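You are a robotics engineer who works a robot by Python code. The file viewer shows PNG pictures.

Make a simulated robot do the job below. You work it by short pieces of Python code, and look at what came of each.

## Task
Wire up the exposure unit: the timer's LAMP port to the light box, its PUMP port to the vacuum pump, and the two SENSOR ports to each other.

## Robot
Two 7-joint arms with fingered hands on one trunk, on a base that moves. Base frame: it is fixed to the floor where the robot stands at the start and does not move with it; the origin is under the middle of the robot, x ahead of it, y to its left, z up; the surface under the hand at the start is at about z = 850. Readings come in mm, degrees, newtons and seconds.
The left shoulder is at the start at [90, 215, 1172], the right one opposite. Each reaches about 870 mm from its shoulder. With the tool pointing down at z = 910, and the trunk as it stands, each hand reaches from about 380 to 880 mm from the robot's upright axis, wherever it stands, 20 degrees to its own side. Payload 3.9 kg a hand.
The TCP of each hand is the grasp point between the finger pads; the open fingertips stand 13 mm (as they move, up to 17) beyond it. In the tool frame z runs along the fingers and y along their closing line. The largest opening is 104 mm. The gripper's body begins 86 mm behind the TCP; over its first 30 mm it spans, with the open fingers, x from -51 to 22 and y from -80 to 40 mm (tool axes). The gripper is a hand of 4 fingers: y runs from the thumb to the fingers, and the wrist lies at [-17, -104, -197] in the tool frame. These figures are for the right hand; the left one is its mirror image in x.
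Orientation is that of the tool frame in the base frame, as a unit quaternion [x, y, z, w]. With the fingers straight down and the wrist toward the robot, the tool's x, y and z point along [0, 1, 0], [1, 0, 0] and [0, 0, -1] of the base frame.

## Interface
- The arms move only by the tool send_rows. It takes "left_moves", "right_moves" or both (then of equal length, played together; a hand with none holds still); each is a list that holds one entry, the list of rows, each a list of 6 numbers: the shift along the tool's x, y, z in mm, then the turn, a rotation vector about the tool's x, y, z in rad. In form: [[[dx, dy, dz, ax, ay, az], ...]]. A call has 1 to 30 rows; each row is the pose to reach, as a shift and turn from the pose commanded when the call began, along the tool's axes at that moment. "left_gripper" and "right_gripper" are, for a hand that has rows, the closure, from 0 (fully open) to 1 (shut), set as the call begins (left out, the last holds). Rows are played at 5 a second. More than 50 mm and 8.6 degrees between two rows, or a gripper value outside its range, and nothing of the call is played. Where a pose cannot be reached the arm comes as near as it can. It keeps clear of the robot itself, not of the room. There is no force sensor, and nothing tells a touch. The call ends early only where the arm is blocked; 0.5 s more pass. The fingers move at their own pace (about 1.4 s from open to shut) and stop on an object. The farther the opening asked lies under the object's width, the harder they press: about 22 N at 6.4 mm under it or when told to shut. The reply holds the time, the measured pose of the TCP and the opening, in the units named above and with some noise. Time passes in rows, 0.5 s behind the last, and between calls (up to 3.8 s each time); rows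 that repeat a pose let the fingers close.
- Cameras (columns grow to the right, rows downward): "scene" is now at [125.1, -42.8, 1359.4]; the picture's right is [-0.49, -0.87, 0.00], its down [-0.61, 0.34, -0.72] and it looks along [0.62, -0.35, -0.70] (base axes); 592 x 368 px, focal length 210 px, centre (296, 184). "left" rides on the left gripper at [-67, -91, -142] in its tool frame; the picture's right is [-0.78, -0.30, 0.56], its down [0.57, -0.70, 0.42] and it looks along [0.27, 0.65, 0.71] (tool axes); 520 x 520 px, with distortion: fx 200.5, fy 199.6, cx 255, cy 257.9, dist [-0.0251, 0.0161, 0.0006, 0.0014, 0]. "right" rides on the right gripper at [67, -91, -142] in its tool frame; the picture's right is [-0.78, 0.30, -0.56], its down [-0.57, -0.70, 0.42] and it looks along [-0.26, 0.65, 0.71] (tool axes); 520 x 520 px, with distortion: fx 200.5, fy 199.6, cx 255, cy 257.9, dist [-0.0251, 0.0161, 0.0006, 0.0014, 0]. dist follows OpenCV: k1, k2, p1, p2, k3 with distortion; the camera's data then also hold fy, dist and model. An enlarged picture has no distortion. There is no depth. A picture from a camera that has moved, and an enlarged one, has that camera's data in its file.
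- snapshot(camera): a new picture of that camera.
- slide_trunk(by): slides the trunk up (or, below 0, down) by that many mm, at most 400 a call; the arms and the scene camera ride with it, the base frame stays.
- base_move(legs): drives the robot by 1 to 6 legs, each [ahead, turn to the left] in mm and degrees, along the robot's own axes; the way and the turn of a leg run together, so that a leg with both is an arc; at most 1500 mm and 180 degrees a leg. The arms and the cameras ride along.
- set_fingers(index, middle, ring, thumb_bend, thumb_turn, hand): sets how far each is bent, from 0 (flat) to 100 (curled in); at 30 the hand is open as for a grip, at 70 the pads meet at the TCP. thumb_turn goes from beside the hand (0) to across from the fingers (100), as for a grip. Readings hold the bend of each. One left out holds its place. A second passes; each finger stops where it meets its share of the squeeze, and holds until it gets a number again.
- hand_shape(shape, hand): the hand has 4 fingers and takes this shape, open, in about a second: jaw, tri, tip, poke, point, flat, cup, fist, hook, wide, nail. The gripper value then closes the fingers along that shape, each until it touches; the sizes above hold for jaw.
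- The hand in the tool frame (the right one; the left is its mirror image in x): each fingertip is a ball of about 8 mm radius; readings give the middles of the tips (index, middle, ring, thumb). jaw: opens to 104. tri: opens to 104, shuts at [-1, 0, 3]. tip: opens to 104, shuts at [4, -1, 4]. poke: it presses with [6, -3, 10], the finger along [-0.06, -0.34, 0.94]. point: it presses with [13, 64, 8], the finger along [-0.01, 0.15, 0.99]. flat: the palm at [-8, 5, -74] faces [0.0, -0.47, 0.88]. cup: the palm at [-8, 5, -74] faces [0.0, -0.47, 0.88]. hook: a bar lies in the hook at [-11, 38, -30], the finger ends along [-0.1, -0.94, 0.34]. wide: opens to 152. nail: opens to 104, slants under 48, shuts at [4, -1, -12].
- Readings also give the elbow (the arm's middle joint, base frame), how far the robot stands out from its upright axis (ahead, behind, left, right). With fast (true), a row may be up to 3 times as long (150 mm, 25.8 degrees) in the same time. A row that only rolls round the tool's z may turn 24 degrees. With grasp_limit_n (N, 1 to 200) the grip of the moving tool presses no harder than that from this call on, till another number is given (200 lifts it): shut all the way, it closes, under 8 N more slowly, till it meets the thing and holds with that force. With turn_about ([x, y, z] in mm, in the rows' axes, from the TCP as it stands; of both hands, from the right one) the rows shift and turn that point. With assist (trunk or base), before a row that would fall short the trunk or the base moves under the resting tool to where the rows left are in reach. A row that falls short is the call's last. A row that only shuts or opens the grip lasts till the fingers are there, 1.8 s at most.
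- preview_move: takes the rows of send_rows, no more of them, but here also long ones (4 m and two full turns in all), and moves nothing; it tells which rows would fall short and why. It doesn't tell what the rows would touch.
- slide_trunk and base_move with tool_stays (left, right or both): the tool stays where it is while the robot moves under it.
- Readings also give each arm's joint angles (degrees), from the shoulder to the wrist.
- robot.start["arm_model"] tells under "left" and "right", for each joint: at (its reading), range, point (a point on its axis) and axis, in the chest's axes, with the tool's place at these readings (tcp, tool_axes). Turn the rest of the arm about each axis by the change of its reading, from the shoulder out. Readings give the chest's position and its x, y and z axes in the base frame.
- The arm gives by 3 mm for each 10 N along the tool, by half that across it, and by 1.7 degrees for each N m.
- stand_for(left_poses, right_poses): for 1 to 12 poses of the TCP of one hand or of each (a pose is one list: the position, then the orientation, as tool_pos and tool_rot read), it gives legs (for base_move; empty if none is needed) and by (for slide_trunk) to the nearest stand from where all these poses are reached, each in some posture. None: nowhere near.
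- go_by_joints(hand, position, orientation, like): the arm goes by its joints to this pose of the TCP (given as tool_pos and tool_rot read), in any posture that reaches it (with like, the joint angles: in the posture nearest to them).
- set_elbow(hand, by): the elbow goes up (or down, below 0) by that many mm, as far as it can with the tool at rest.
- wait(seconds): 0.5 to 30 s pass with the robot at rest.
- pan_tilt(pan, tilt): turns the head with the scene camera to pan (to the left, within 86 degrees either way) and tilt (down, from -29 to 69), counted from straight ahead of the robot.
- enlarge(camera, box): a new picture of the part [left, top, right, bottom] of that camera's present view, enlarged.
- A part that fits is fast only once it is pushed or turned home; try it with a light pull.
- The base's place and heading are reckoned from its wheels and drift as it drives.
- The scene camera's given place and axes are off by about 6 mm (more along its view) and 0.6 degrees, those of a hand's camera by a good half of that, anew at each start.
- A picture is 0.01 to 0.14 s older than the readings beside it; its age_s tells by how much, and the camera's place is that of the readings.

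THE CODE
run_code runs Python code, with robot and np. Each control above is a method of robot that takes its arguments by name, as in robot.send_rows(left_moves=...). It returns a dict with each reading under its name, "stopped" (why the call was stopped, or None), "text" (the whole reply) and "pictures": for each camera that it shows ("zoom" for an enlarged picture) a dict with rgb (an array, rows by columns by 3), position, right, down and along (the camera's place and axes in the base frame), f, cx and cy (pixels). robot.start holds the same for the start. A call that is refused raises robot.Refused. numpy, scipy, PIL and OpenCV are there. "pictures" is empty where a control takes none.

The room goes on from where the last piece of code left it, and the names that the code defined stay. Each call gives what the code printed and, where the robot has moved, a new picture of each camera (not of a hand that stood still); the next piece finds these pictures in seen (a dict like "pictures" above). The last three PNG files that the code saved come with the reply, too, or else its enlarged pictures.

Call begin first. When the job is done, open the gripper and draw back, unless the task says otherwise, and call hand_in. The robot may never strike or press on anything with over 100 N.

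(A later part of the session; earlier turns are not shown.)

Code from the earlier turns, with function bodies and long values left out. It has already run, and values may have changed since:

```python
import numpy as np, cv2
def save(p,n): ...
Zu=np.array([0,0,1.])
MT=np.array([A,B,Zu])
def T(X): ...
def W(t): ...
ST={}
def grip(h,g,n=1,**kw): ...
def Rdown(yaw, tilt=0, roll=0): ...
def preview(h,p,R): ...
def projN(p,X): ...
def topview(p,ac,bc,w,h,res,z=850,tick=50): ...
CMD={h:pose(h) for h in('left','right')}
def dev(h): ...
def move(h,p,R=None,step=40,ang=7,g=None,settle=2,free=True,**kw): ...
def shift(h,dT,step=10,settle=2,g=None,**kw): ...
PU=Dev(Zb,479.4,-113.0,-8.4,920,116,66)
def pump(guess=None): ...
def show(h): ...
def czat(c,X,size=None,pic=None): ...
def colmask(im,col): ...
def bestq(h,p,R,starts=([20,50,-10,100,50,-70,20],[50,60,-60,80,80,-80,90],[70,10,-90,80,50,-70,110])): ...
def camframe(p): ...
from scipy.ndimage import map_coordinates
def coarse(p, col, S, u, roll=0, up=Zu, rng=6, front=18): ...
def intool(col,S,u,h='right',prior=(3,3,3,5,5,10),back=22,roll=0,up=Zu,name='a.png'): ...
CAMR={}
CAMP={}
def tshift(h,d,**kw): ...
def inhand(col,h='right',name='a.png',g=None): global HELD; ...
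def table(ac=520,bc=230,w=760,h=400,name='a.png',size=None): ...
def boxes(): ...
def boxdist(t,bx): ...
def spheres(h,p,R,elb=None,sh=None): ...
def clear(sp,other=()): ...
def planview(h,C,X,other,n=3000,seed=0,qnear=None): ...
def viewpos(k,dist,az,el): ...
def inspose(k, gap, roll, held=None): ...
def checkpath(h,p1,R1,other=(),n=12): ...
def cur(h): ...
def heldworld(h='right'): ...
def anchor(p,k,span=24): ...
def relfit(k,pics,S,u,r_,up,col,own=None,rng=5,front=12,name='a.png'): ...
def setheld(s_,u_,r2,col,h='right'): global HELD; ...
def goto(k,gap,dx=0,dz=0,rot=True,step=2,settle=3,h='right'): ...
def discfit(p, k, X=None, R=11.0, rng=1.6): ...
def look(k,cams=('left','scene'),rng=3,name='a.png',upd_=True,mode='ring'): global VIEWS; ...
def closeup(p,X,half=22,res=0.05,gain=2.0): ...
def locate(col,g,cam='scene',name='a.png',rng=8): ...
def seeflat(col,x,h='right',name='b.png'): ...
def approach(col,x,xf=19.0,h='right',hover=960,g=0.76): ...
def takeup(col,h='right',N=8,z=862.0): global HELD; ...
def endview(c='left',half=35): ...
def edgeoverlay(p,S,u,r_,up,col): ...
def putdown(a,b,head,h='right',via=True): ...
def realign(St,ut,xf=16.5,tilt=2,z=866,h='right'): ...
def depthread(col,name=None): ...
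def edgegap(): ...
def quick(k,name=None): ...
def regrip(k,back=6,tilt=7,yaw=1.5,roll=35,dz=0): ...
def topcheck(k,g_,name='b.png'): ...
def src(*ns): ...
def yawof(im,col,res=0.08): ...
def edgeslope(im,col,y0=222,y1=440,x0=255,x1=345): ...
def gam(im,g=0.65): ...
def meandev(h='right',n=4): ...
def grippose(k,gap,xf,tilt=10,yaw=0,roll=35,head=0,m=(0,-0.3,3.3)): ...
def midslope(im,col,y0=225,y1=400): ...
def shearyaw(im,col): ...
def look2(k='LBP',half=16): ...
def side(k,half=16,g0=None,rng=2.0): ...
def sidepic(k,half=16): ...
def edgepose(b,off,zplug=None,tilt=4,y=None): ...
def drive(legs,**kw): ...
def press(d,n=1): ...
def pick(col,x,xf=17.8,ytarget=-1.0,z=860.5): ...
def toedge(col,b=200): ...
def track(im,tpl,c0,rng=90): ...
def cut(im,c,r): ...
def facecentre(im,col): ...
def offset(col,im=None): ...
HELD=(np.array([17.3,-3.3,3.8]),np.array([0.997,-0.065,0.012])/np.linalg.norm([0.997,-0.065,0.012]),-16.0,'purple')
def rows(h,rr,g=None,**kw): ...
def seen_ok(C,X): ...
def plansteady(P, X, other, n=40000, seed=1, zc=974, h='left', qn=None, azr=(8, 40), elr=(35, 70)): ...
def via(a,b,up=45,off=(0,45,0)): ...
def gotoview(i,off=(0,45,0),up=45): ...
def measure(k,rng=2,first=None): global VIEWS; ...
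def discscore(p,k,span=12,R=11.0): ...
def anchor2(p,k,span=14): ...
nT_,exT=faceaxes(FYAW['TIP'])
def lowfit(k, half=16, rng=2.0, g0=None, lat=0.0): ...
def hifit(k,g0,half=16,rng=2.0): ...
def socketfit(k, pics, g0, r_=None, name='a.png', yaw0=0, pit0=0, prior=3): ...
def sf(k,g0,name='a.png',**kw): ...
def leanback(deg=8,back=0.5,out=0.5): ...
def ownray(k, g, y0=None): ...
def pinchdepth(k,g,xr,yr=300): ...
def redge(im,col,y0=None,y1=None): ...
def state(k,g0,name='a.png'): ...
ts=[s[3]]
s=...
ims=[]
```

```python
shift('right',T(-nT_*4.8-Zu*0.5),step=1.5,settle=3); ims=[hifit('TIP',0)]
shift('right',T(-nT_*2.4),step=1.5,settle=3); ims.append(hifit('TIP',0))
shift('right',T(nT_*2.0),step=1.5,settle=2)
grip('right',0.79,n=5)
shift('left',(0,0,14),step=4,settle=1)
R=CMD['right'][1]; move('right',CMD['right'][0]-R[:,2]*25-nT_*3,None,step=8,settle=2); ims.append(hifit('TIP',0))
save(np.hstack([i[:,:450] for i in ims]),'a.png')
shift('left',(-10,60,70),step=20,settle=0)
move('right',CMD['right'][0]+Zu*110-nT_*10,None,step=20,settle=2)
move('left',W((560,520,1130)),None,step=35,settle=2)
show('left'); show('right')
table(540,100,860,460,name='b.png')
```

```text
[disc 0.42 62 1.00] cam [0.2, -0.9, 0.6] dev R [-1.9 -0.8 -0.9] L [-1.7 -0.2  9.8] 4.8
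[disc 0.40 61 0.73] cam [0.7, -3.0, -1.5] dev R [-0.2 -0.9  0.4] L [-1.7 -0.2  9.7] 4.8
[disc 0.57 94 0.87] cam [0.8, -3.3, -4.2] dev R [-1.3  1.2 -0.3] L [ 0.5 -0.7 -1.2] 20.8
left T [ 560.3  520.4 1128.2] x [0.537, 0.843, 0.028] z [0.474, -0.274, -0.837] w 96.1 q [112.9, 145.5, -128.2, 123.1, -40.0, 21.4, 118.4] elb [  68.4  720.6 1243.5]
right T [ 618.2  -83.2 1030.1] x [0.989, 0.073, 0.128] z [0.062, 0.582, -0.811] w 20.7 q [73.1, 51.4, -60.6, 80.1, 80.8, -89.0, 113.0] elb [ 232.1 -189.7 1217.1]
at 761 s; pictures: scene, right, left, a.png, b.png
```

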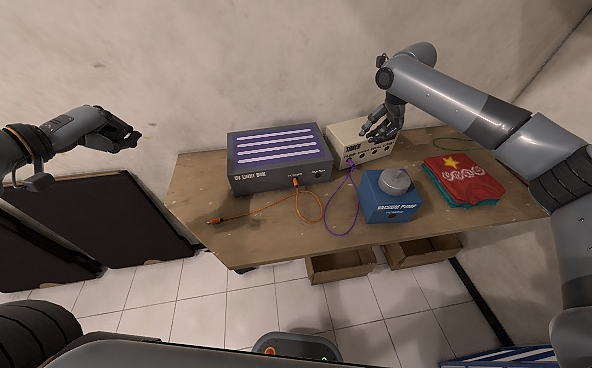

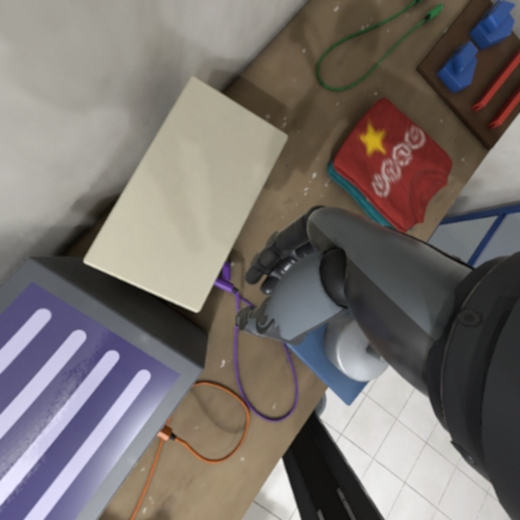

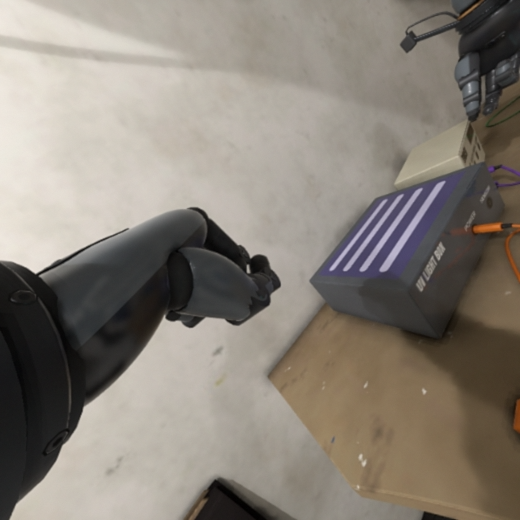

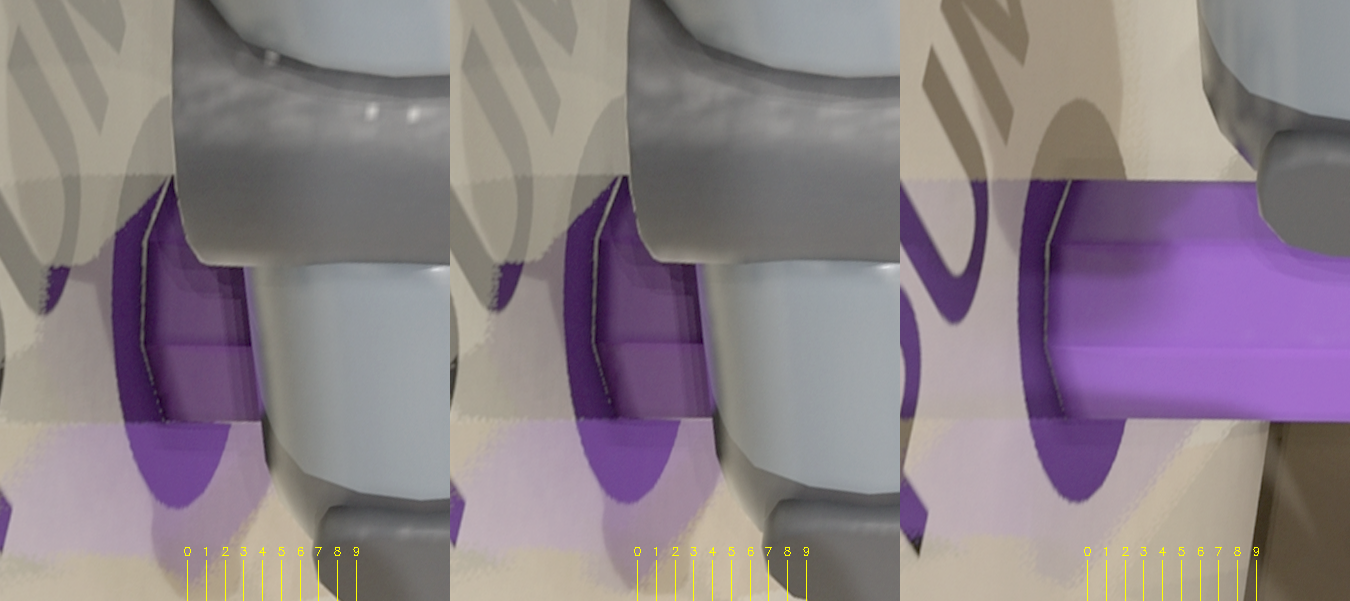

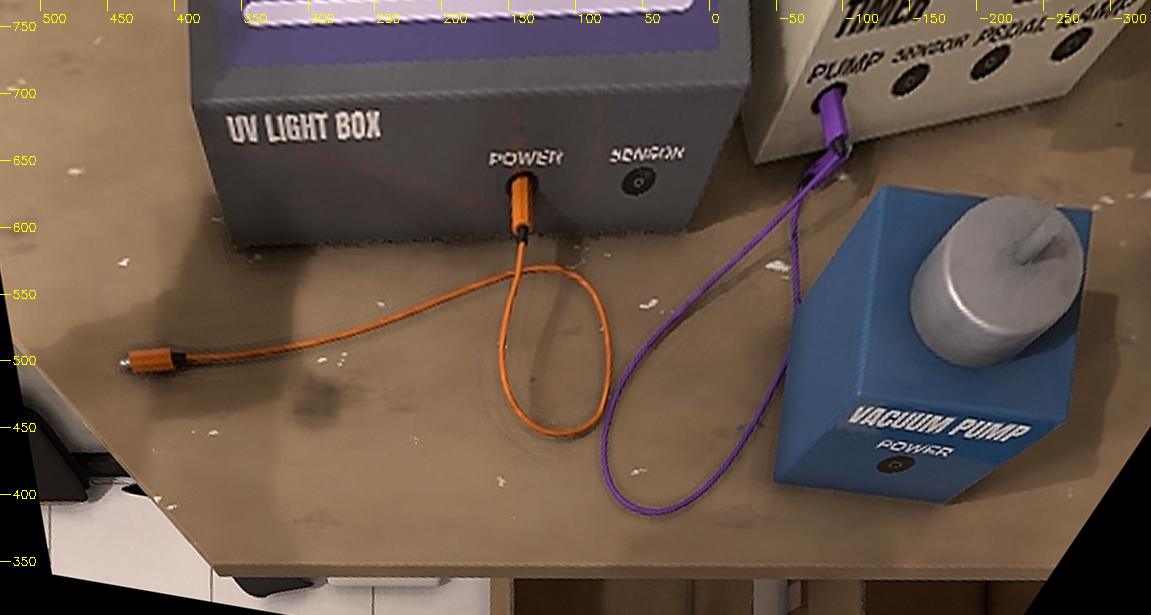

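```python
move('right',W((520,30,1080)),Rdown(-45,0,0),step=25,ang=5,settle=2); show('right')
from scipy.ndimage import distance_transform_edt
def cordcloud(pics,col,a=(340,680),b=(-130,450),z=(850,915),res=2.0,tol=0.9):
    A_,B_,Z_=np.meshgrid(np.arange(*a,res),np.arange(*b,res),np.arange(*z,res),indexing='ij'); P=np.c_[A_.ravel(),B_.ravel(),Z_.ravel()]; Xw=P@MT; sc=np.zeros(len(P))
    for p in pics:
        m=colmask(p['rgb'],col)>0.5; D=distance_transform_edt(~m); u,v=projN(p,Xw); k=((Xw-p['position'])@p['along'])/p['f']
        sc=np.maximum(sc,map_coordinates(D,[v-0.5,u-0.5],order=1,cval=99)*k)
    return P[sc<tol]
C0=W((510,60,860)); pics=[czat('scene',C0,size=150),czat('right',C0,size=300),czat('left',C0,size=220)]
save(np.hstack([cv2.resize(p['rgb'],(int(520*p['rgb'].shape[1]/p['rgb'].shape[0]),520)) for p in pics]),'a.png')
import matplotlib; matplotlib.use('Agg')
```

```text
right T [ 521.9   29.6 1079.4] x [0.707, 0.707, 0.001] z [0.004, -0.002, -1.0] w 20.7 q [80.5, 54.7, -70.6, 120.6, 57.9, -102.0, 109.1] elb [ 230.7 -192.1 1247.8]
Traceback (most recent call last):
  File "code161", line 10, in <module>
    save(np.hstack([cv2.resize(p['rgb'],(int(520*p['rgb'].shape[1]/p['rgb'].shape[0]),520)) for p in pics]),'a.png')
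                               ~^^^^^^^
TypeError: 'NoneType' object is not subscriptable
at 764 s; pictures: scene, right, 1941_zoom.png, 1943_zoom.png
```

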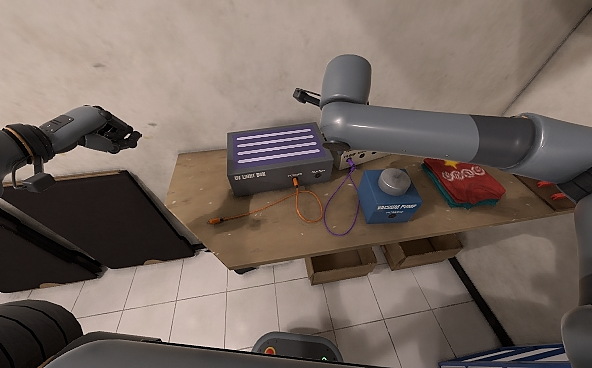

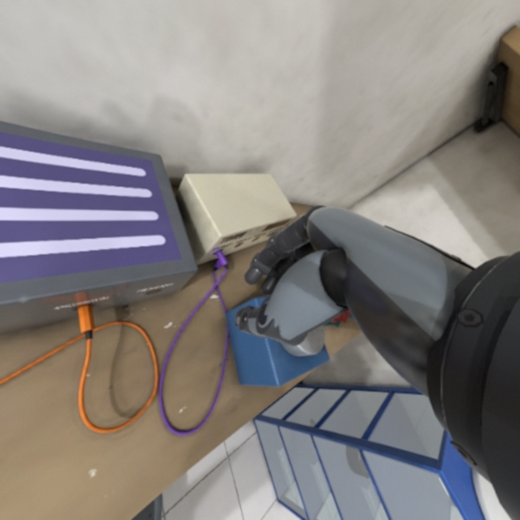

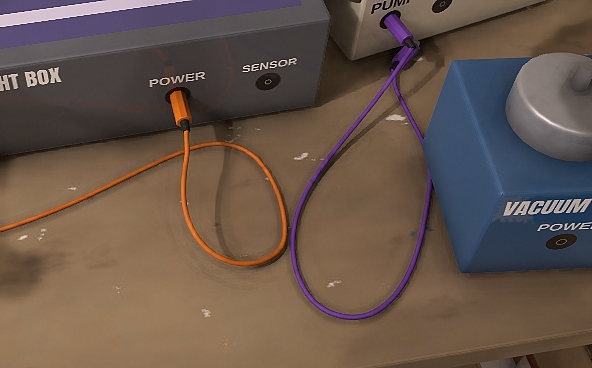

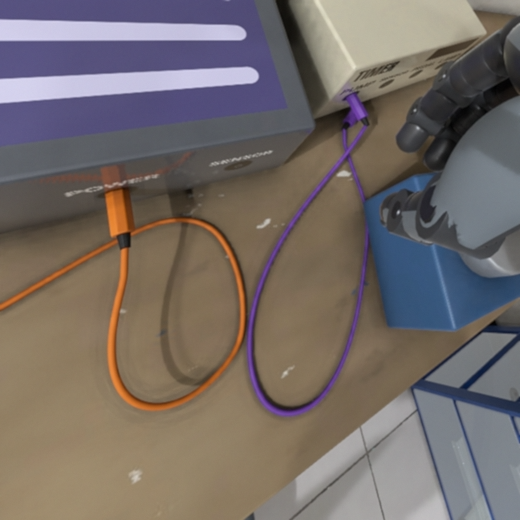

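```python
VS=planview('left',W((440,430,1010)),C0,cur('right'),n=1500)
v=VS[0]; print(checkpath('left',v[1],v[2],cur('right'))); print(preview('left',v[1],v[2])[:200])
```

```text
349 candidates
  [553.8 295.1 998.7] z [0.23, -0.8, -0.56] y [0.24, -0.51, 0.83] [  69.   90. -111.  119.   62.   49.   13.] clear 20 201 elb [ 306.  682. 1261.]
  [ 546.   288.6 1005. ] z [0.2, -0.82, -0.53] y [0.19, -0.5, 0.84] [  67.   90. -110.  118.   58.   52.   15.] clear 28 192 elb [ 308.  680. 1257.]
  [536.5 282.5 996.8] z [0.17, -0.78, -0.6] y [0.11, -0.59, 0.8] [  67.   90. -108.  118.   51.   48.   16.] clear 28 190 elb [ 307.  681. 1257.]
[ 20. 201.   0.   0.]
every row is in reach
left fingertips at the last pose, as now bent (base frame): [[625.0, 113.0, 1029.0], [644.0, 113.0, 1025.0], [663.0, 118.0, 1025.0], [610.0, 70.0, 1025.0]]
at 764 s; pictures: scene
```

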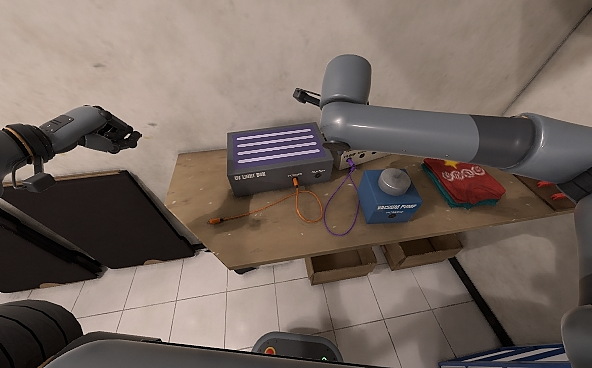

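```python
v=VS[2]; SIDEV=(v[1]+Zu*15,v[2]); move('left',*SIDEV,step=30,ang=6,settle=3); show('left')
def cords(cols,C0=W((510,60,860)),sizes=(150,300,260),name='b.png',**kw):
    pics=[p for p in (czat('scene',C0,size=sizes[0]),czat('right',C0,size=sizes[1]),czat('left',C0,size=sizes[2])) if p is not None]
    save(np.hstack([cv2.resize(p['rgb'],(int(520*p['rgb'].shape[1]/p['rgb'].shape[0]),520)) for p in pics]),'a.png')
    im=np.full((760,1200,3),255,np.uint8); out={}
    for col in cols:
        P=cordcloud(pics,col,tol=1.6,**kw); out[col]=P
        for a,b,z in P[np.argsort(P[:,2])]:
            c=cv2.applyColorMap(np.uint8([[min(255,(z-850)*255/55)]]),cv2.COLORMAP_JET)[0,0][::-1]; cv2.circle(im,(int((450-b)*2),int((700-a)*2)),2,tuple(int(x) for x in c),-1)
    for b in range(-100,451,50): cv2.putText(im,str(b),((450-b)*2,12),0,0.4,(0,0,0),1); cv2.line(im,((450-b)*2,0),((450-b)*2,760),(220,220,220),1)
    for a in range(350,700,50): cv2.putText(im,str(a),(2,(700-a)*2),0,0.4,(0,0,0),1); cv2.line(im,(0,(700-a)*2),(1200,(700-a)*2),(220,220,220),1)
    for i,z in enumerate(range(850,910,10)): cv2.putText(im,str(z),(60+40*i,750),0,0.45,tuple(int(x) for x in cv2.applyColorMap(np.uint8([[min(255,(z-850)*255/55)]]),cv2.COLORMAP_JET)[0,0][::-1]),1)
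    save(im,name); return out
CC=cords(['orange','purple'])
```

```text
left T [ 536.   281.8 1009.4] x [0.98, 0.199, 0.017] z [0.169, -0.782, -0.6] w 96.1 q [85.1, 89.4, -127.3, 119.7, 56.3, 50.5, 13.8] elb [ 314.7  668.1 1287.4]
at 767 s; pictures: scene, left, a.png, b.png
```

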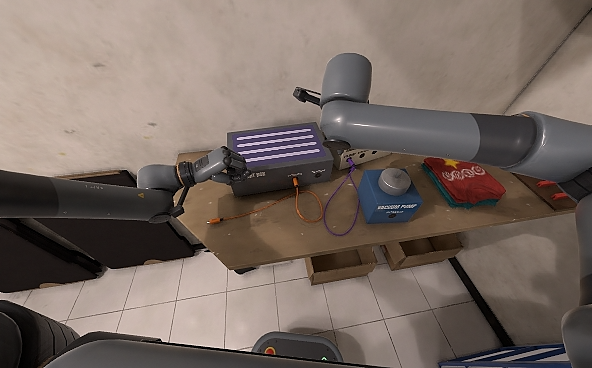

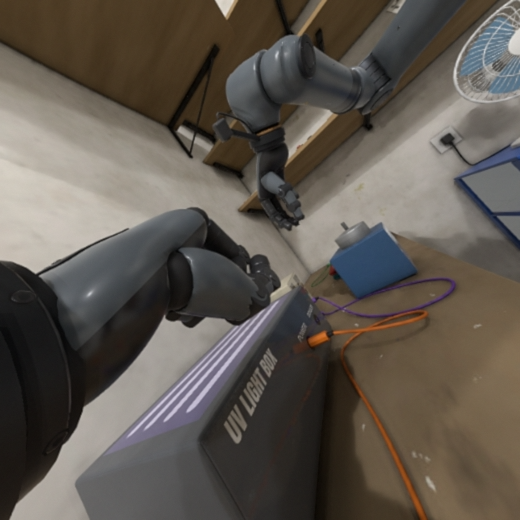

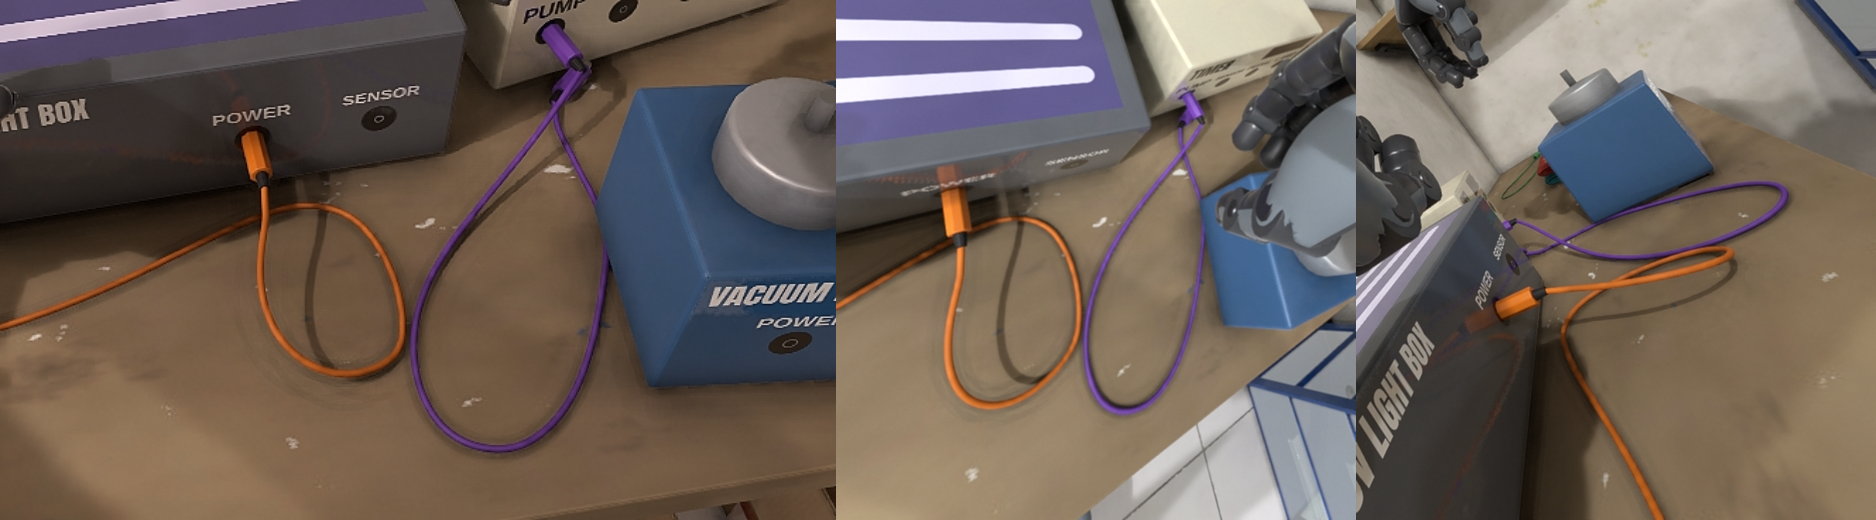

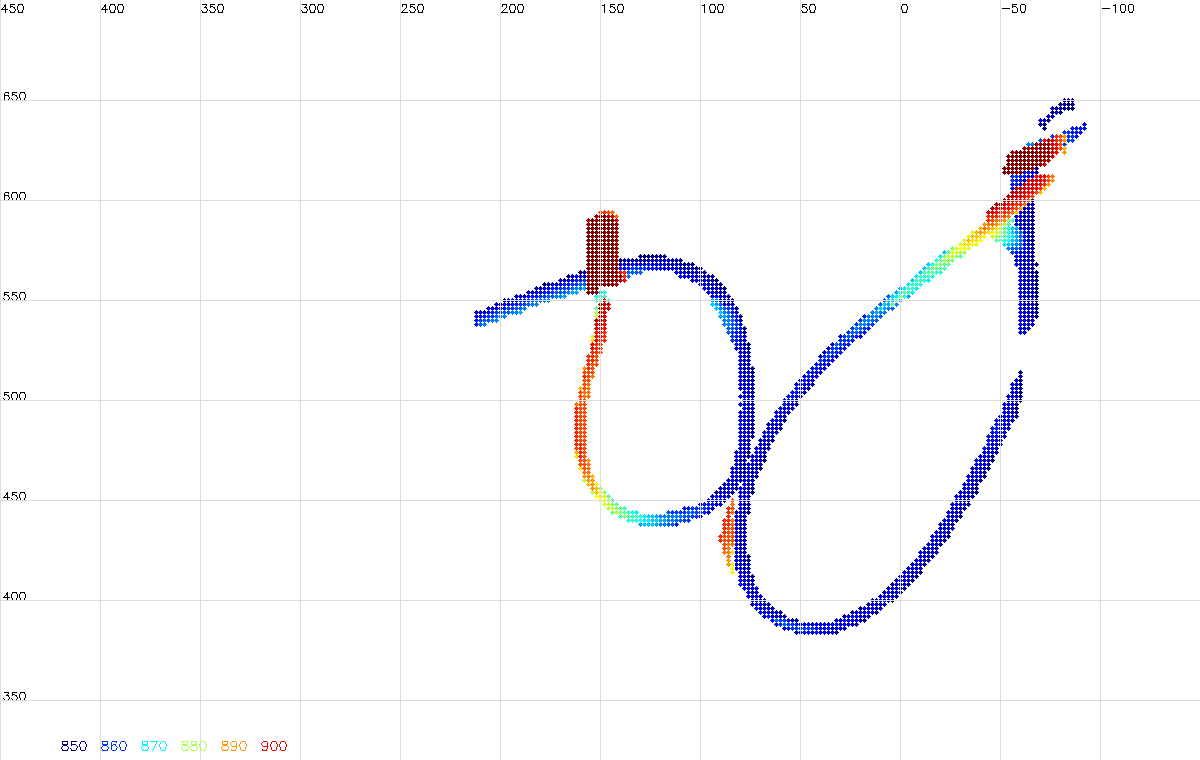

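```python
Rp=Rdown(-10,2,0)
print(checkpath('right',W((425,35,900)),Rp,cur('left')), bestq('right',W((368,270,862)),Rp))
move('right',W((425,35,960)),Rp,step=25,ang=5,settle=0,g=0.97)
move('right',W((425,35,875)),Rp,step=15,settle=2); print(ST['right_fingertips'])
move('right',W((425,35,863)),Rp,step=3,settle=2,free=False); print(dev('right')); shift('right',(0,0,-1.5)); print(dev('right'))
move('left',SIDEV[0]+W((0,130,20)),None,step=30,settle=0)
move('right',W((392,65,861.8)),Rp,step=8,settle=0,free=False)
move('right',W((376,120,861.8)),Rp,step=8,settle=2,free=False); print(dev('right')); show('right')
table(480,100,600,360,name='b.png',size=180)
p=czat('left',W((400,110,860)),size=200); save(gam(p['rgb'],0.8),'a.png')
```

```text
[ 17. 159.   7.   0.] (np.float64(0.002747166668233453), 22.220805613222442, array([ -1. ,  -0.8, -67.3, 112. , -32.5, -91.1,  56. ]))
[[8.0, 10.3, 3.5], [-11.2, 8.9, 3.4], [-29.7, -7.0, -54.5], [-0.2, -10.2, 2.4]]
(array([-0.3, -1. ,  1.5]), array([ 0.1,  0. , -0.1]))
(array([ 1. , -0.5,  1.4]), array([ 0.1,  0. , -0.1]))
dev right [ 0.  -2.9  4.4] [ 0.  -0.1 -0.1]
(array([ 0. , -2.9,  4.4]), array([ 0. , -0.1, -0.1]))
right T [376.  117.1 866.2] x [0.175, 0.984, 0.036] z [0.008, 0.035, -0.999] w 1.6 q [50.3, 54.4, -92.1, 137.0, 9.2, -81.5, 101.6] elb [ 162.5 -213.7 1112.9]
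at 779 s; pictures: scene, right, left, b.png, a.png
```

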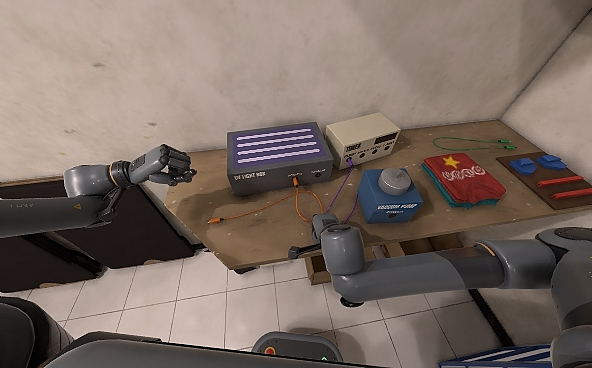

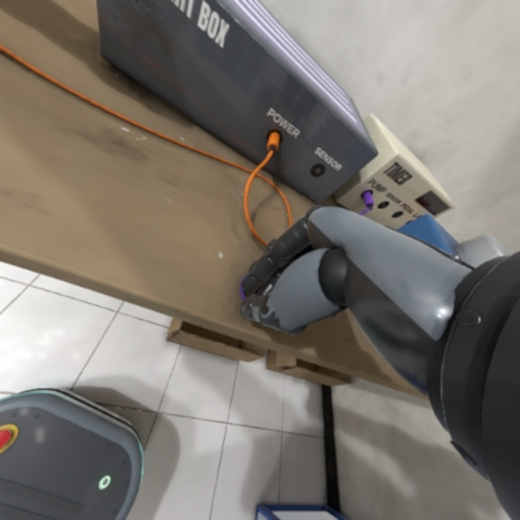

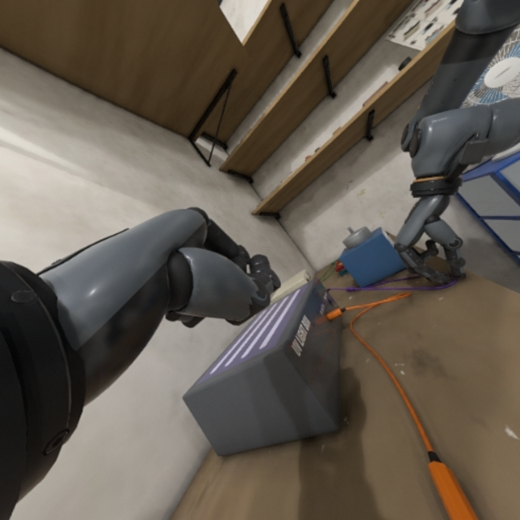

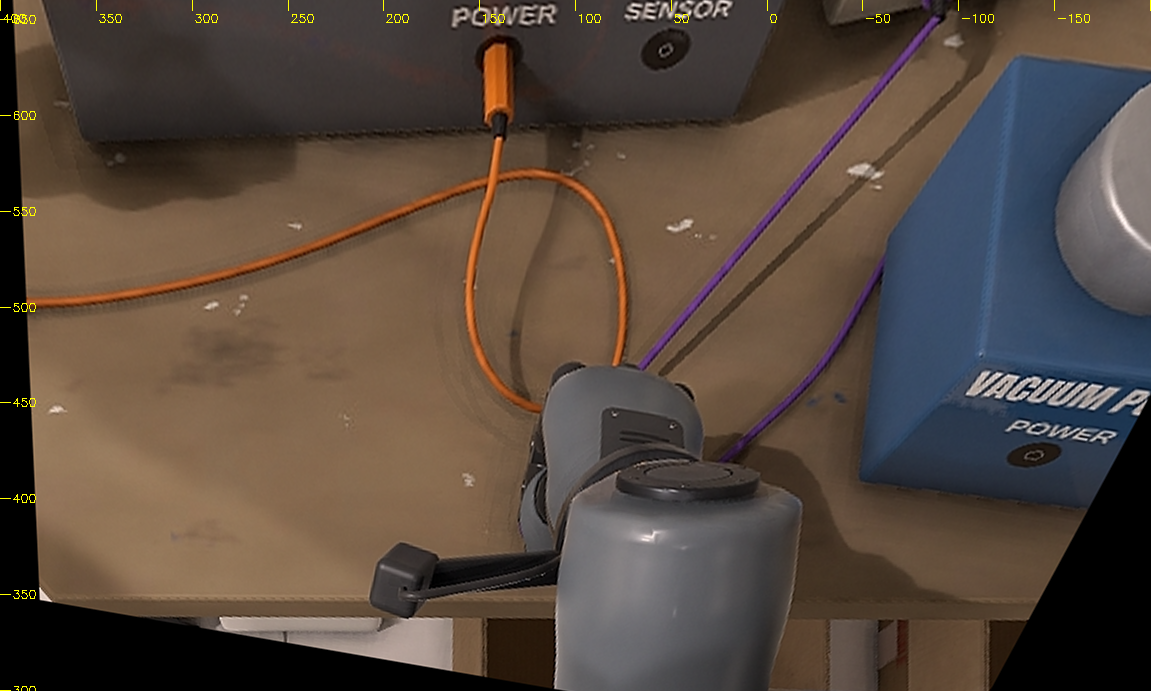

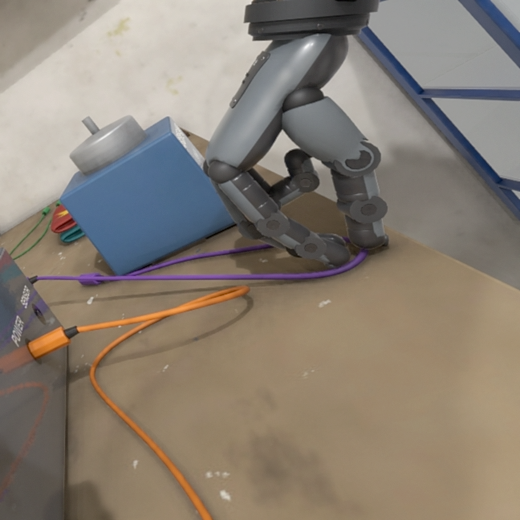

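```python
move('right',W((380,110,866)),Rp,step=5,settle=0,free=False); move('right',W((382,104,900)),Rp,step=10,settle=0,g=0.8)
move('right',W((520,30,1080)),Rdown(-45,0,0),step=25,ang=5,settle=2)
CC=cords(['orange','purple'],sizes=(150,300,200))
```

```text
at 784 s; pictures: scene, right, a.png, b.png
```

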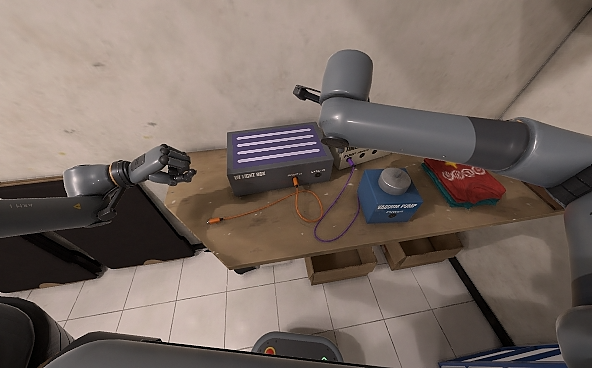

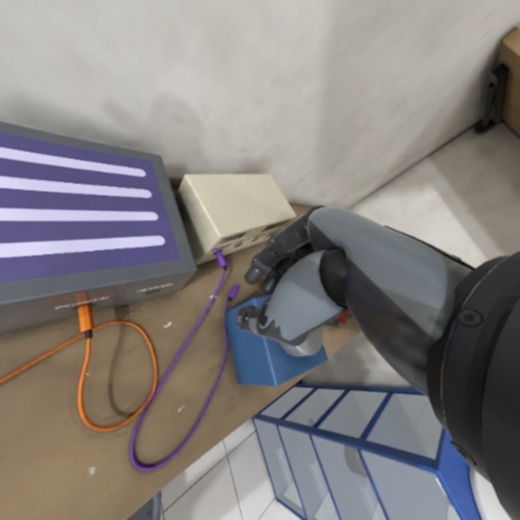

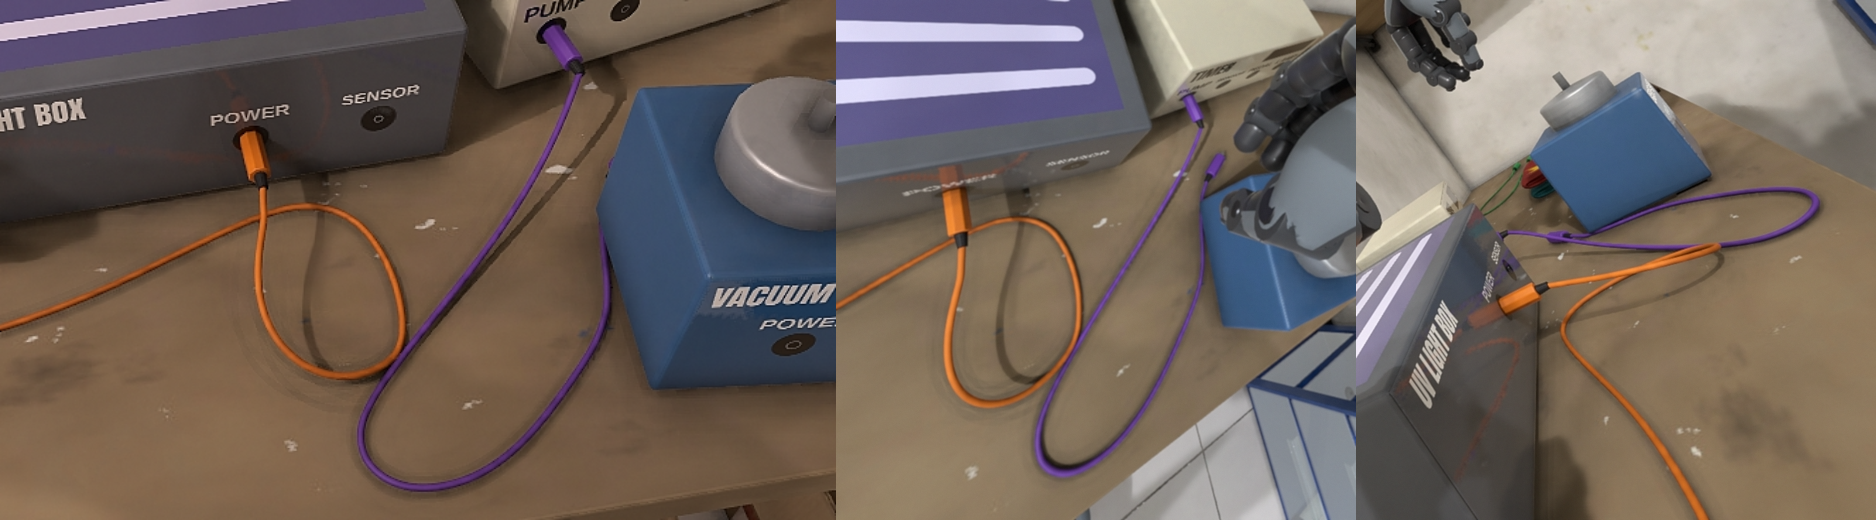

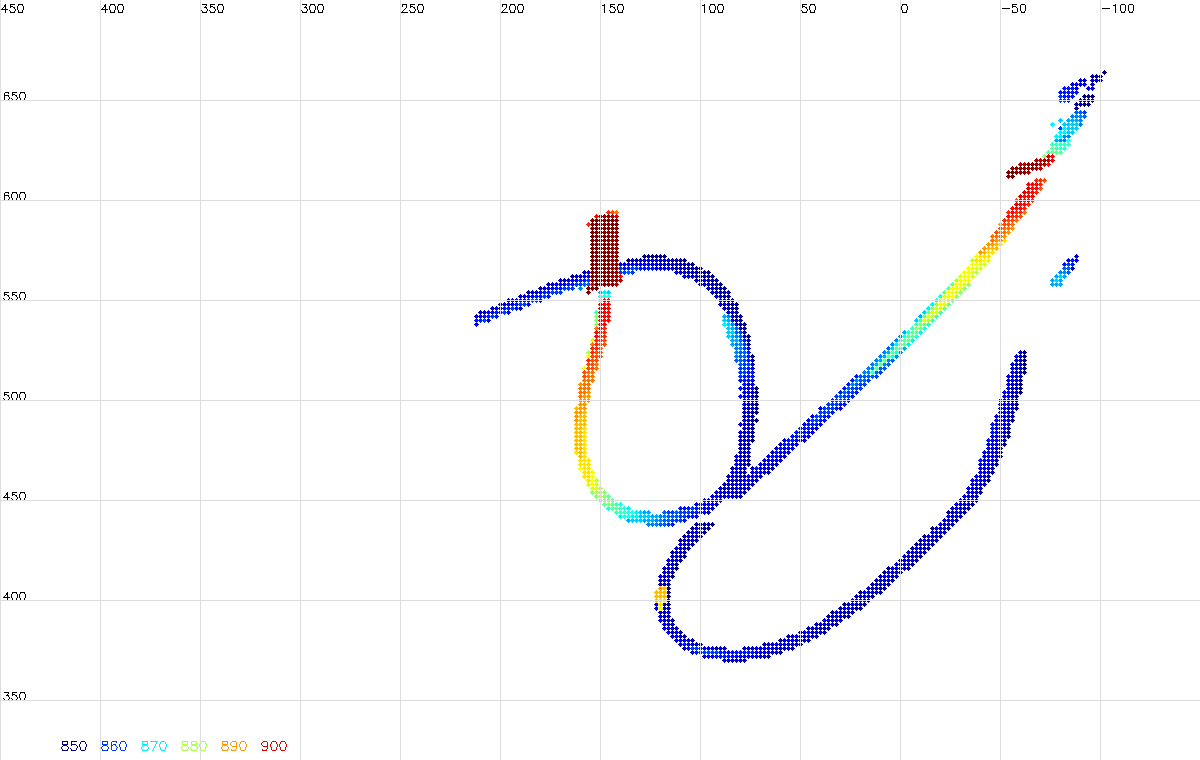

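```python
P=CC['purple']; sel=P[(np.hypot(P[:,0]-400,P[:,1]-22)<14)&(P[:,2]<857)]; c=sel.mean(0); u=np.linalg.svd(sel[:,:2]-c[:2])[2][0]; u*=np.sign(u[1]); hdg=np.degrees(np.arctan2(u[1],u[0])); print(c,hdg)
Rp=Rdown(hdg-90,2,0)
move('right',W((c[0],c[1],960)),Rp,step=25,ang=5,settle=0,g=0.85)
move('right',W((c[0],c[1],870)),Rp,step=15,settle=3)
pc=czat('right',W((c[0],c[1],851))); im=topview(pc,c[0],c[1],50,50,0.1,851.3,10); save(im,'a.png')
m=colmask(im,'purple')>0.5; yy,xx=np.nonzero(m); Pw=np.c_[c[0]-(yy-250)*0.1,c[1]-(xx-250)*0.1,np.full(len(yy),851.3)]@MT
cc,Rc=camframe(pc); Rt=Rc@CAMR['right'].T; pt=cc-Rt@CAMP['right']; t_=(Pw-pt)@Rt; k=np.abs(t_[:,0]-12)<8; print('cord in tool',np.median(t_[k],axis=0),np.polyfit(t_[:,0],t_[:,1],1))
```

```text
[399.2  21.6 851.9] 126.69840550973147
cord in tool [12.1  0.5 19.6] [0.  0.3]
at 790 s; pictures: scene, right, a.png
```

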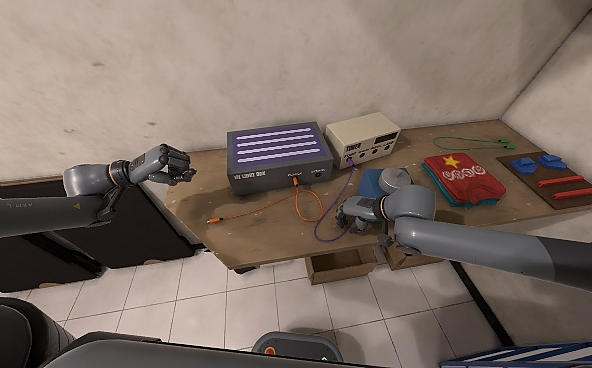

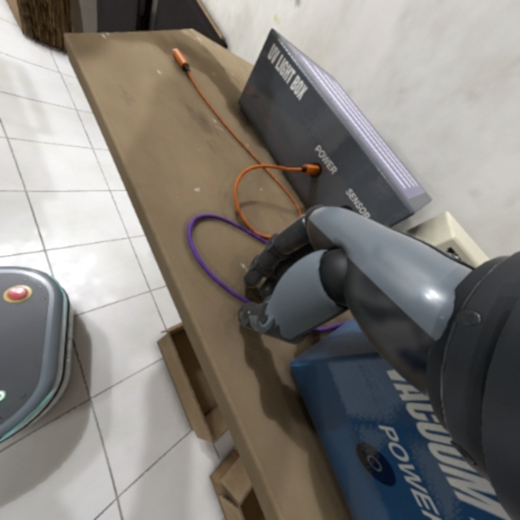

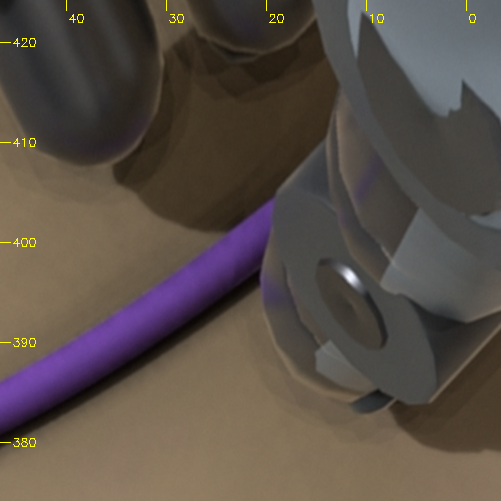

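```python
tshift('right',(0,1.5,0),settle=0); move('right',np.r_[CMD['right'][0][:2],861.5],None,step=3,settle=2,free=False); print(dev('right')[0])
grip('right',1.0,n=5,grasp_limit_n=200); print(dev('right')[0],ST['right_fingertips'])
move('right',W((386,60,861.5)),Rdown(20,2,0),step=8,ang=3,settle=2,free=False); print(dev('right')[0],ST['right_fingertips'])
p=czat('left',W((400,60,860)),size=160); save(gam(p['rgb'],0.8),'a.png')
table(480,70,500,300,name='b.png',size=170)
```

```text
[-1.5  0.5  1.5]
[ 0.3 -0.2  2.7] [[7.4, 0.9, 3.9], [-10.9, -0.2, 4.2], [-30.1, -6.6, -61.2], [-1.2, -2.7, 2.6]]
dev right [ 3.8 -3.3  1.1] [-0.4 -0.4 -0.1]
[ 3.8 -3.3  1.1] [[7.4, 0.9, 3.9], [-11.0, 0.9, 4.0], [-30.0, -5.2, -65.1], [-1.9, -1.7, 1.7]]
at 795 s; pictures: scene, right, a.png, b.png
```

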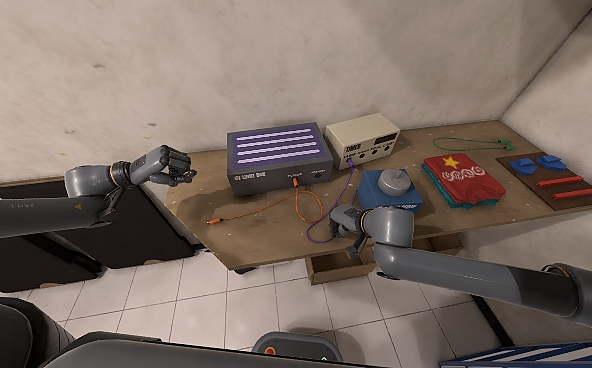

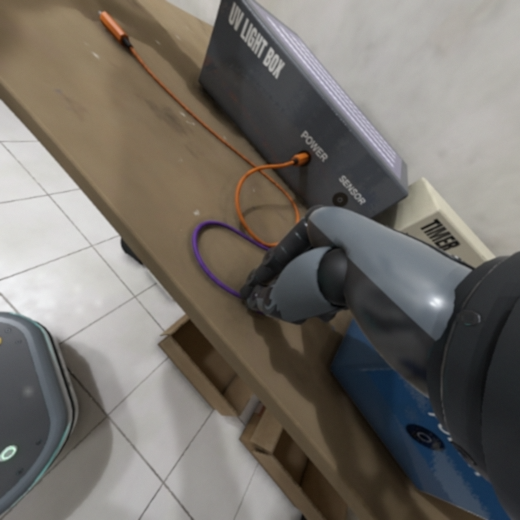

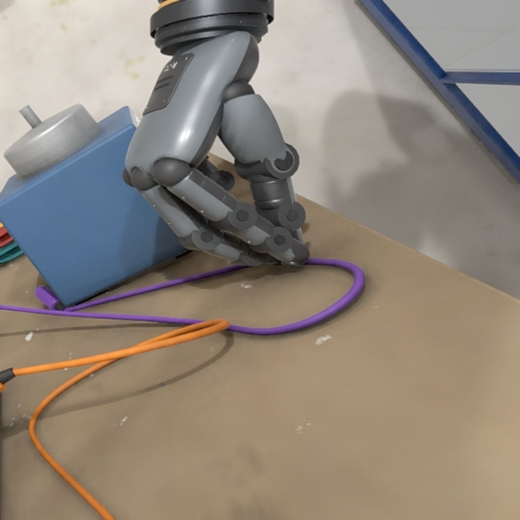

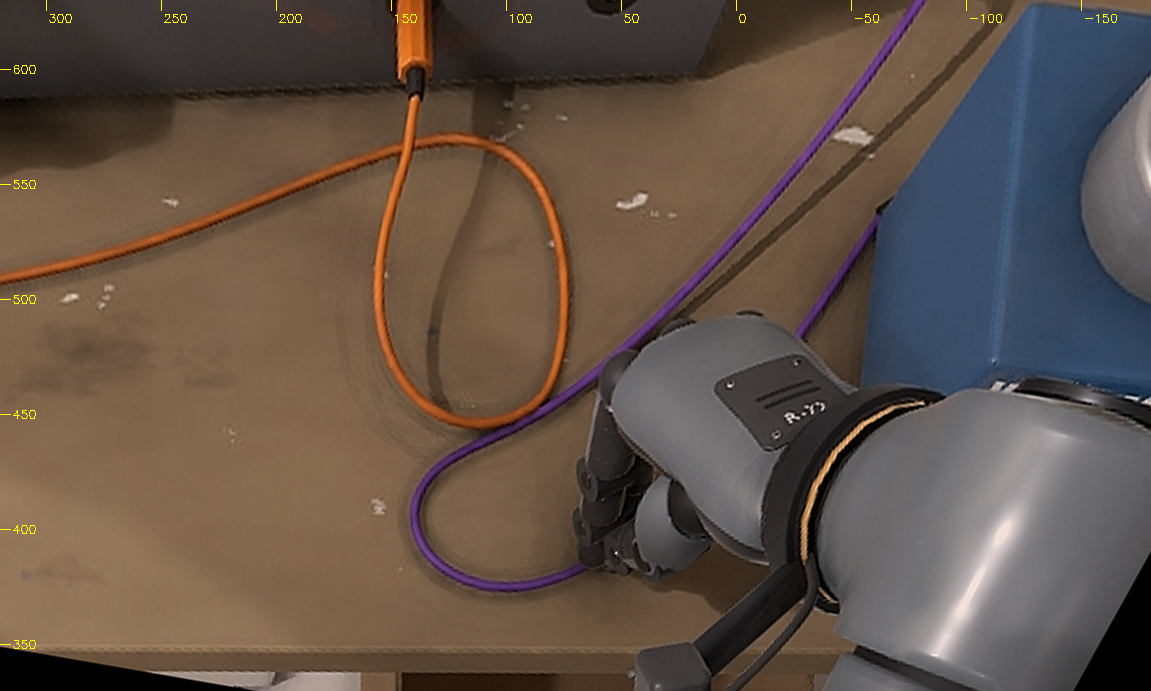

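```python
move('right',W((398,50,862.5)),None,step=4,settle=2,free=False); print(dev('right')[0])
shift('right',(3,-2,18),step=5); print(dev('right')[0],ST['right_fingertips'])
p=czat('left',W((400,50,870)),size=120); save(gam(p['rgb'],0.8),'a.png')
p=czat('left',W((545,-65,856)),size=90); save(gam(p['rgb'],0.8),'b.png'); pump()
```

```text
[-1.7  1.4  1. ]
[-1.8  0.2  1.4] [[7.4, 0.9, 3.9], [-11.0, -0.3, 3.7], [-30.0, -5.2, -65.1], [-1.9, -1.7, 1.7]]
pump face [350.6 -77.5 -22.4] 0.37 centre [ 409.8 -101.8] moved [-133.    19.9]
at 798 s; pictures: scene, right, a.png, b.png
```

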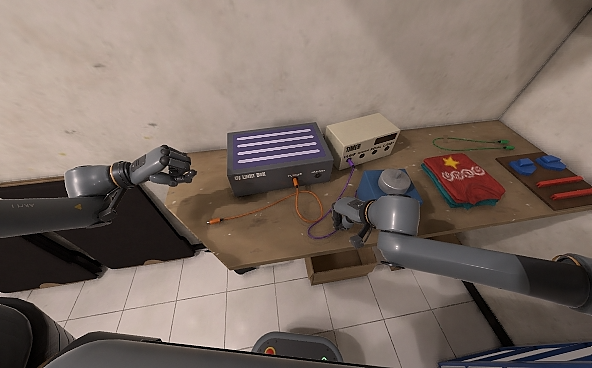

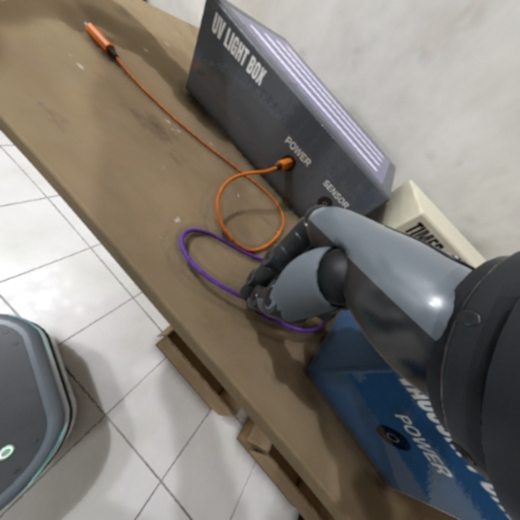

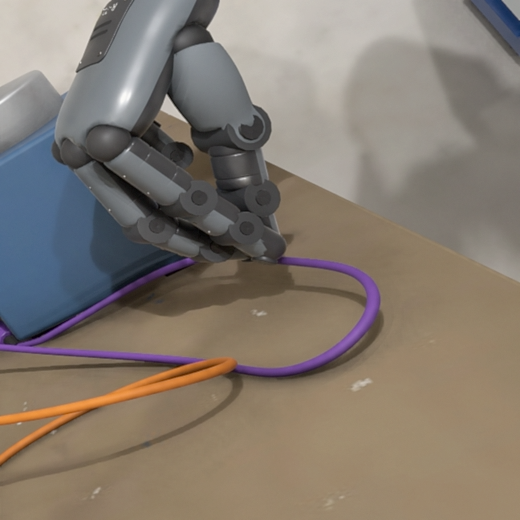

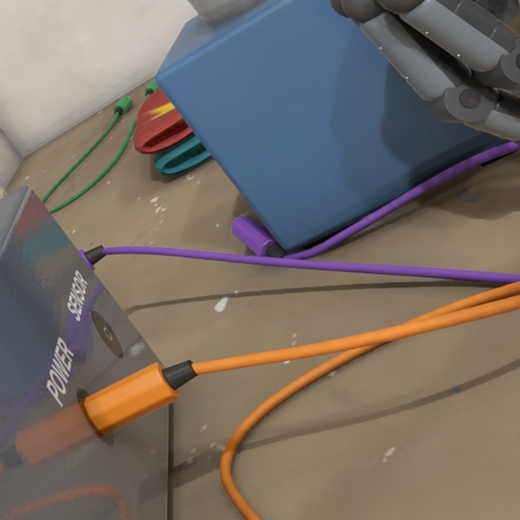

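```python
PU.x=np.array([397.6,-109.8,-7.1])
Rp=Rdown(10,2,0)
for t in ((440,70,930),(500,85,950),(505,100,965)):
    move('right',W(t),Rp,step=10,ang=4,settle=2,free=False); d=dev('right')[0]; print(t,d)
    if np.linalg.norm(d)>3.5: break
p=czat('left',W((520,0,890)),size=170); save(gam(p['rgb'],0.8),'a.png'); show('right')
```

```text
(440, 70, 930) [-1.  -0.  -1.2]
(500, 85, 950) [-0.1 -0.5  1. ]
(505, 100, 965) [-0.   0.8  2.1]
right T [505.  100.8 967.1] x [-0.174, 0.984, 0.037] z [-0.008, 0.036, -0.999] w 0.0 q [55.5, 54.5, -65.6, 124.7, 41.1, -67.3, 61.3] elb [ 186.2 -216.6 1146.3]
at 803 s; pictures: scene, right, a.png
```

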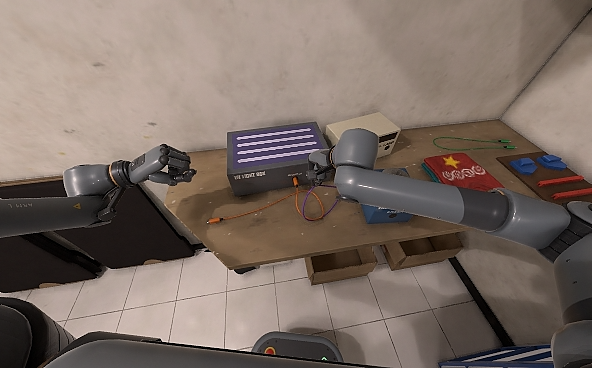

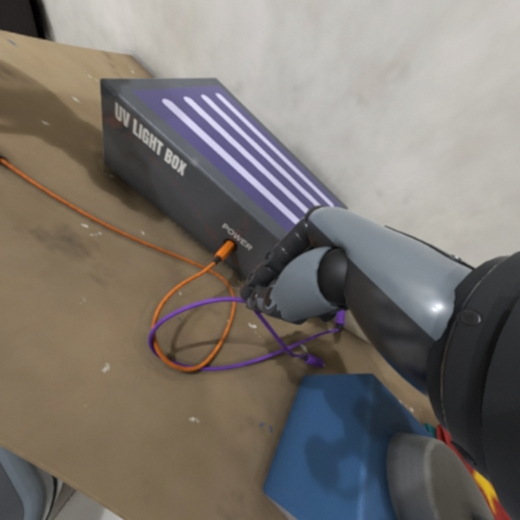

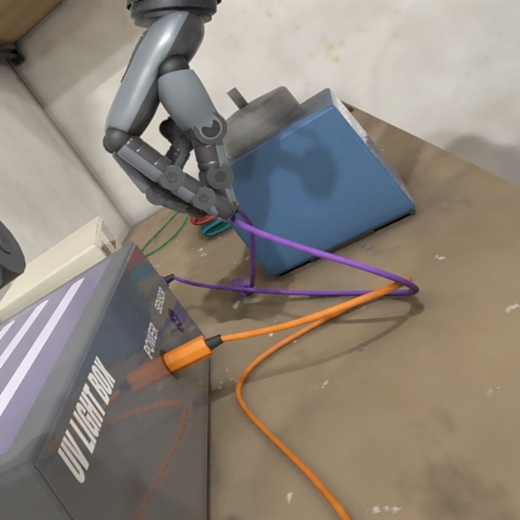

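```python
move('left',CMD['left'][0]+W((-20,110,30)),None,step=30,settle=0)
for t in ((470,110,1010),(420,150,1000),(390,200,950)):
    move('right',W(t),Rp,step=12,ang=4,settle=2,free=False); d=dev('right')[0]; print(t,d)
    if np.linalg.norm(d)>3.5: break
p=czat('left',W((460,80,890)),size=190); save(gam(p['rgb'],0.8),'a.png'); show('right')
table(480,100,600,360,name='b.png',size=180)
```

```text
(470, 110, 1010) [0.5 1.8 0.3]
(420, 150, 1000) [-0.4  1.3  0.7]
dev right [-3.5  1.4  1.6] [0.1 0.1 0.1]
(390, 200, 950) [-3.5  1.4  1.6]
right T [386.5 201.4 951.6] x [-0.174, 0.984, 0.037] z [-0.008, 0.036, -0.999] w 0.0 q [54.8, 44.2, -78.1, 139.6, 24.4, -84.2, 81.0] elb [ 206.9 -176.6 1108.4]
at 810 s; pictures: scene, right, left, a.png, b.png
```

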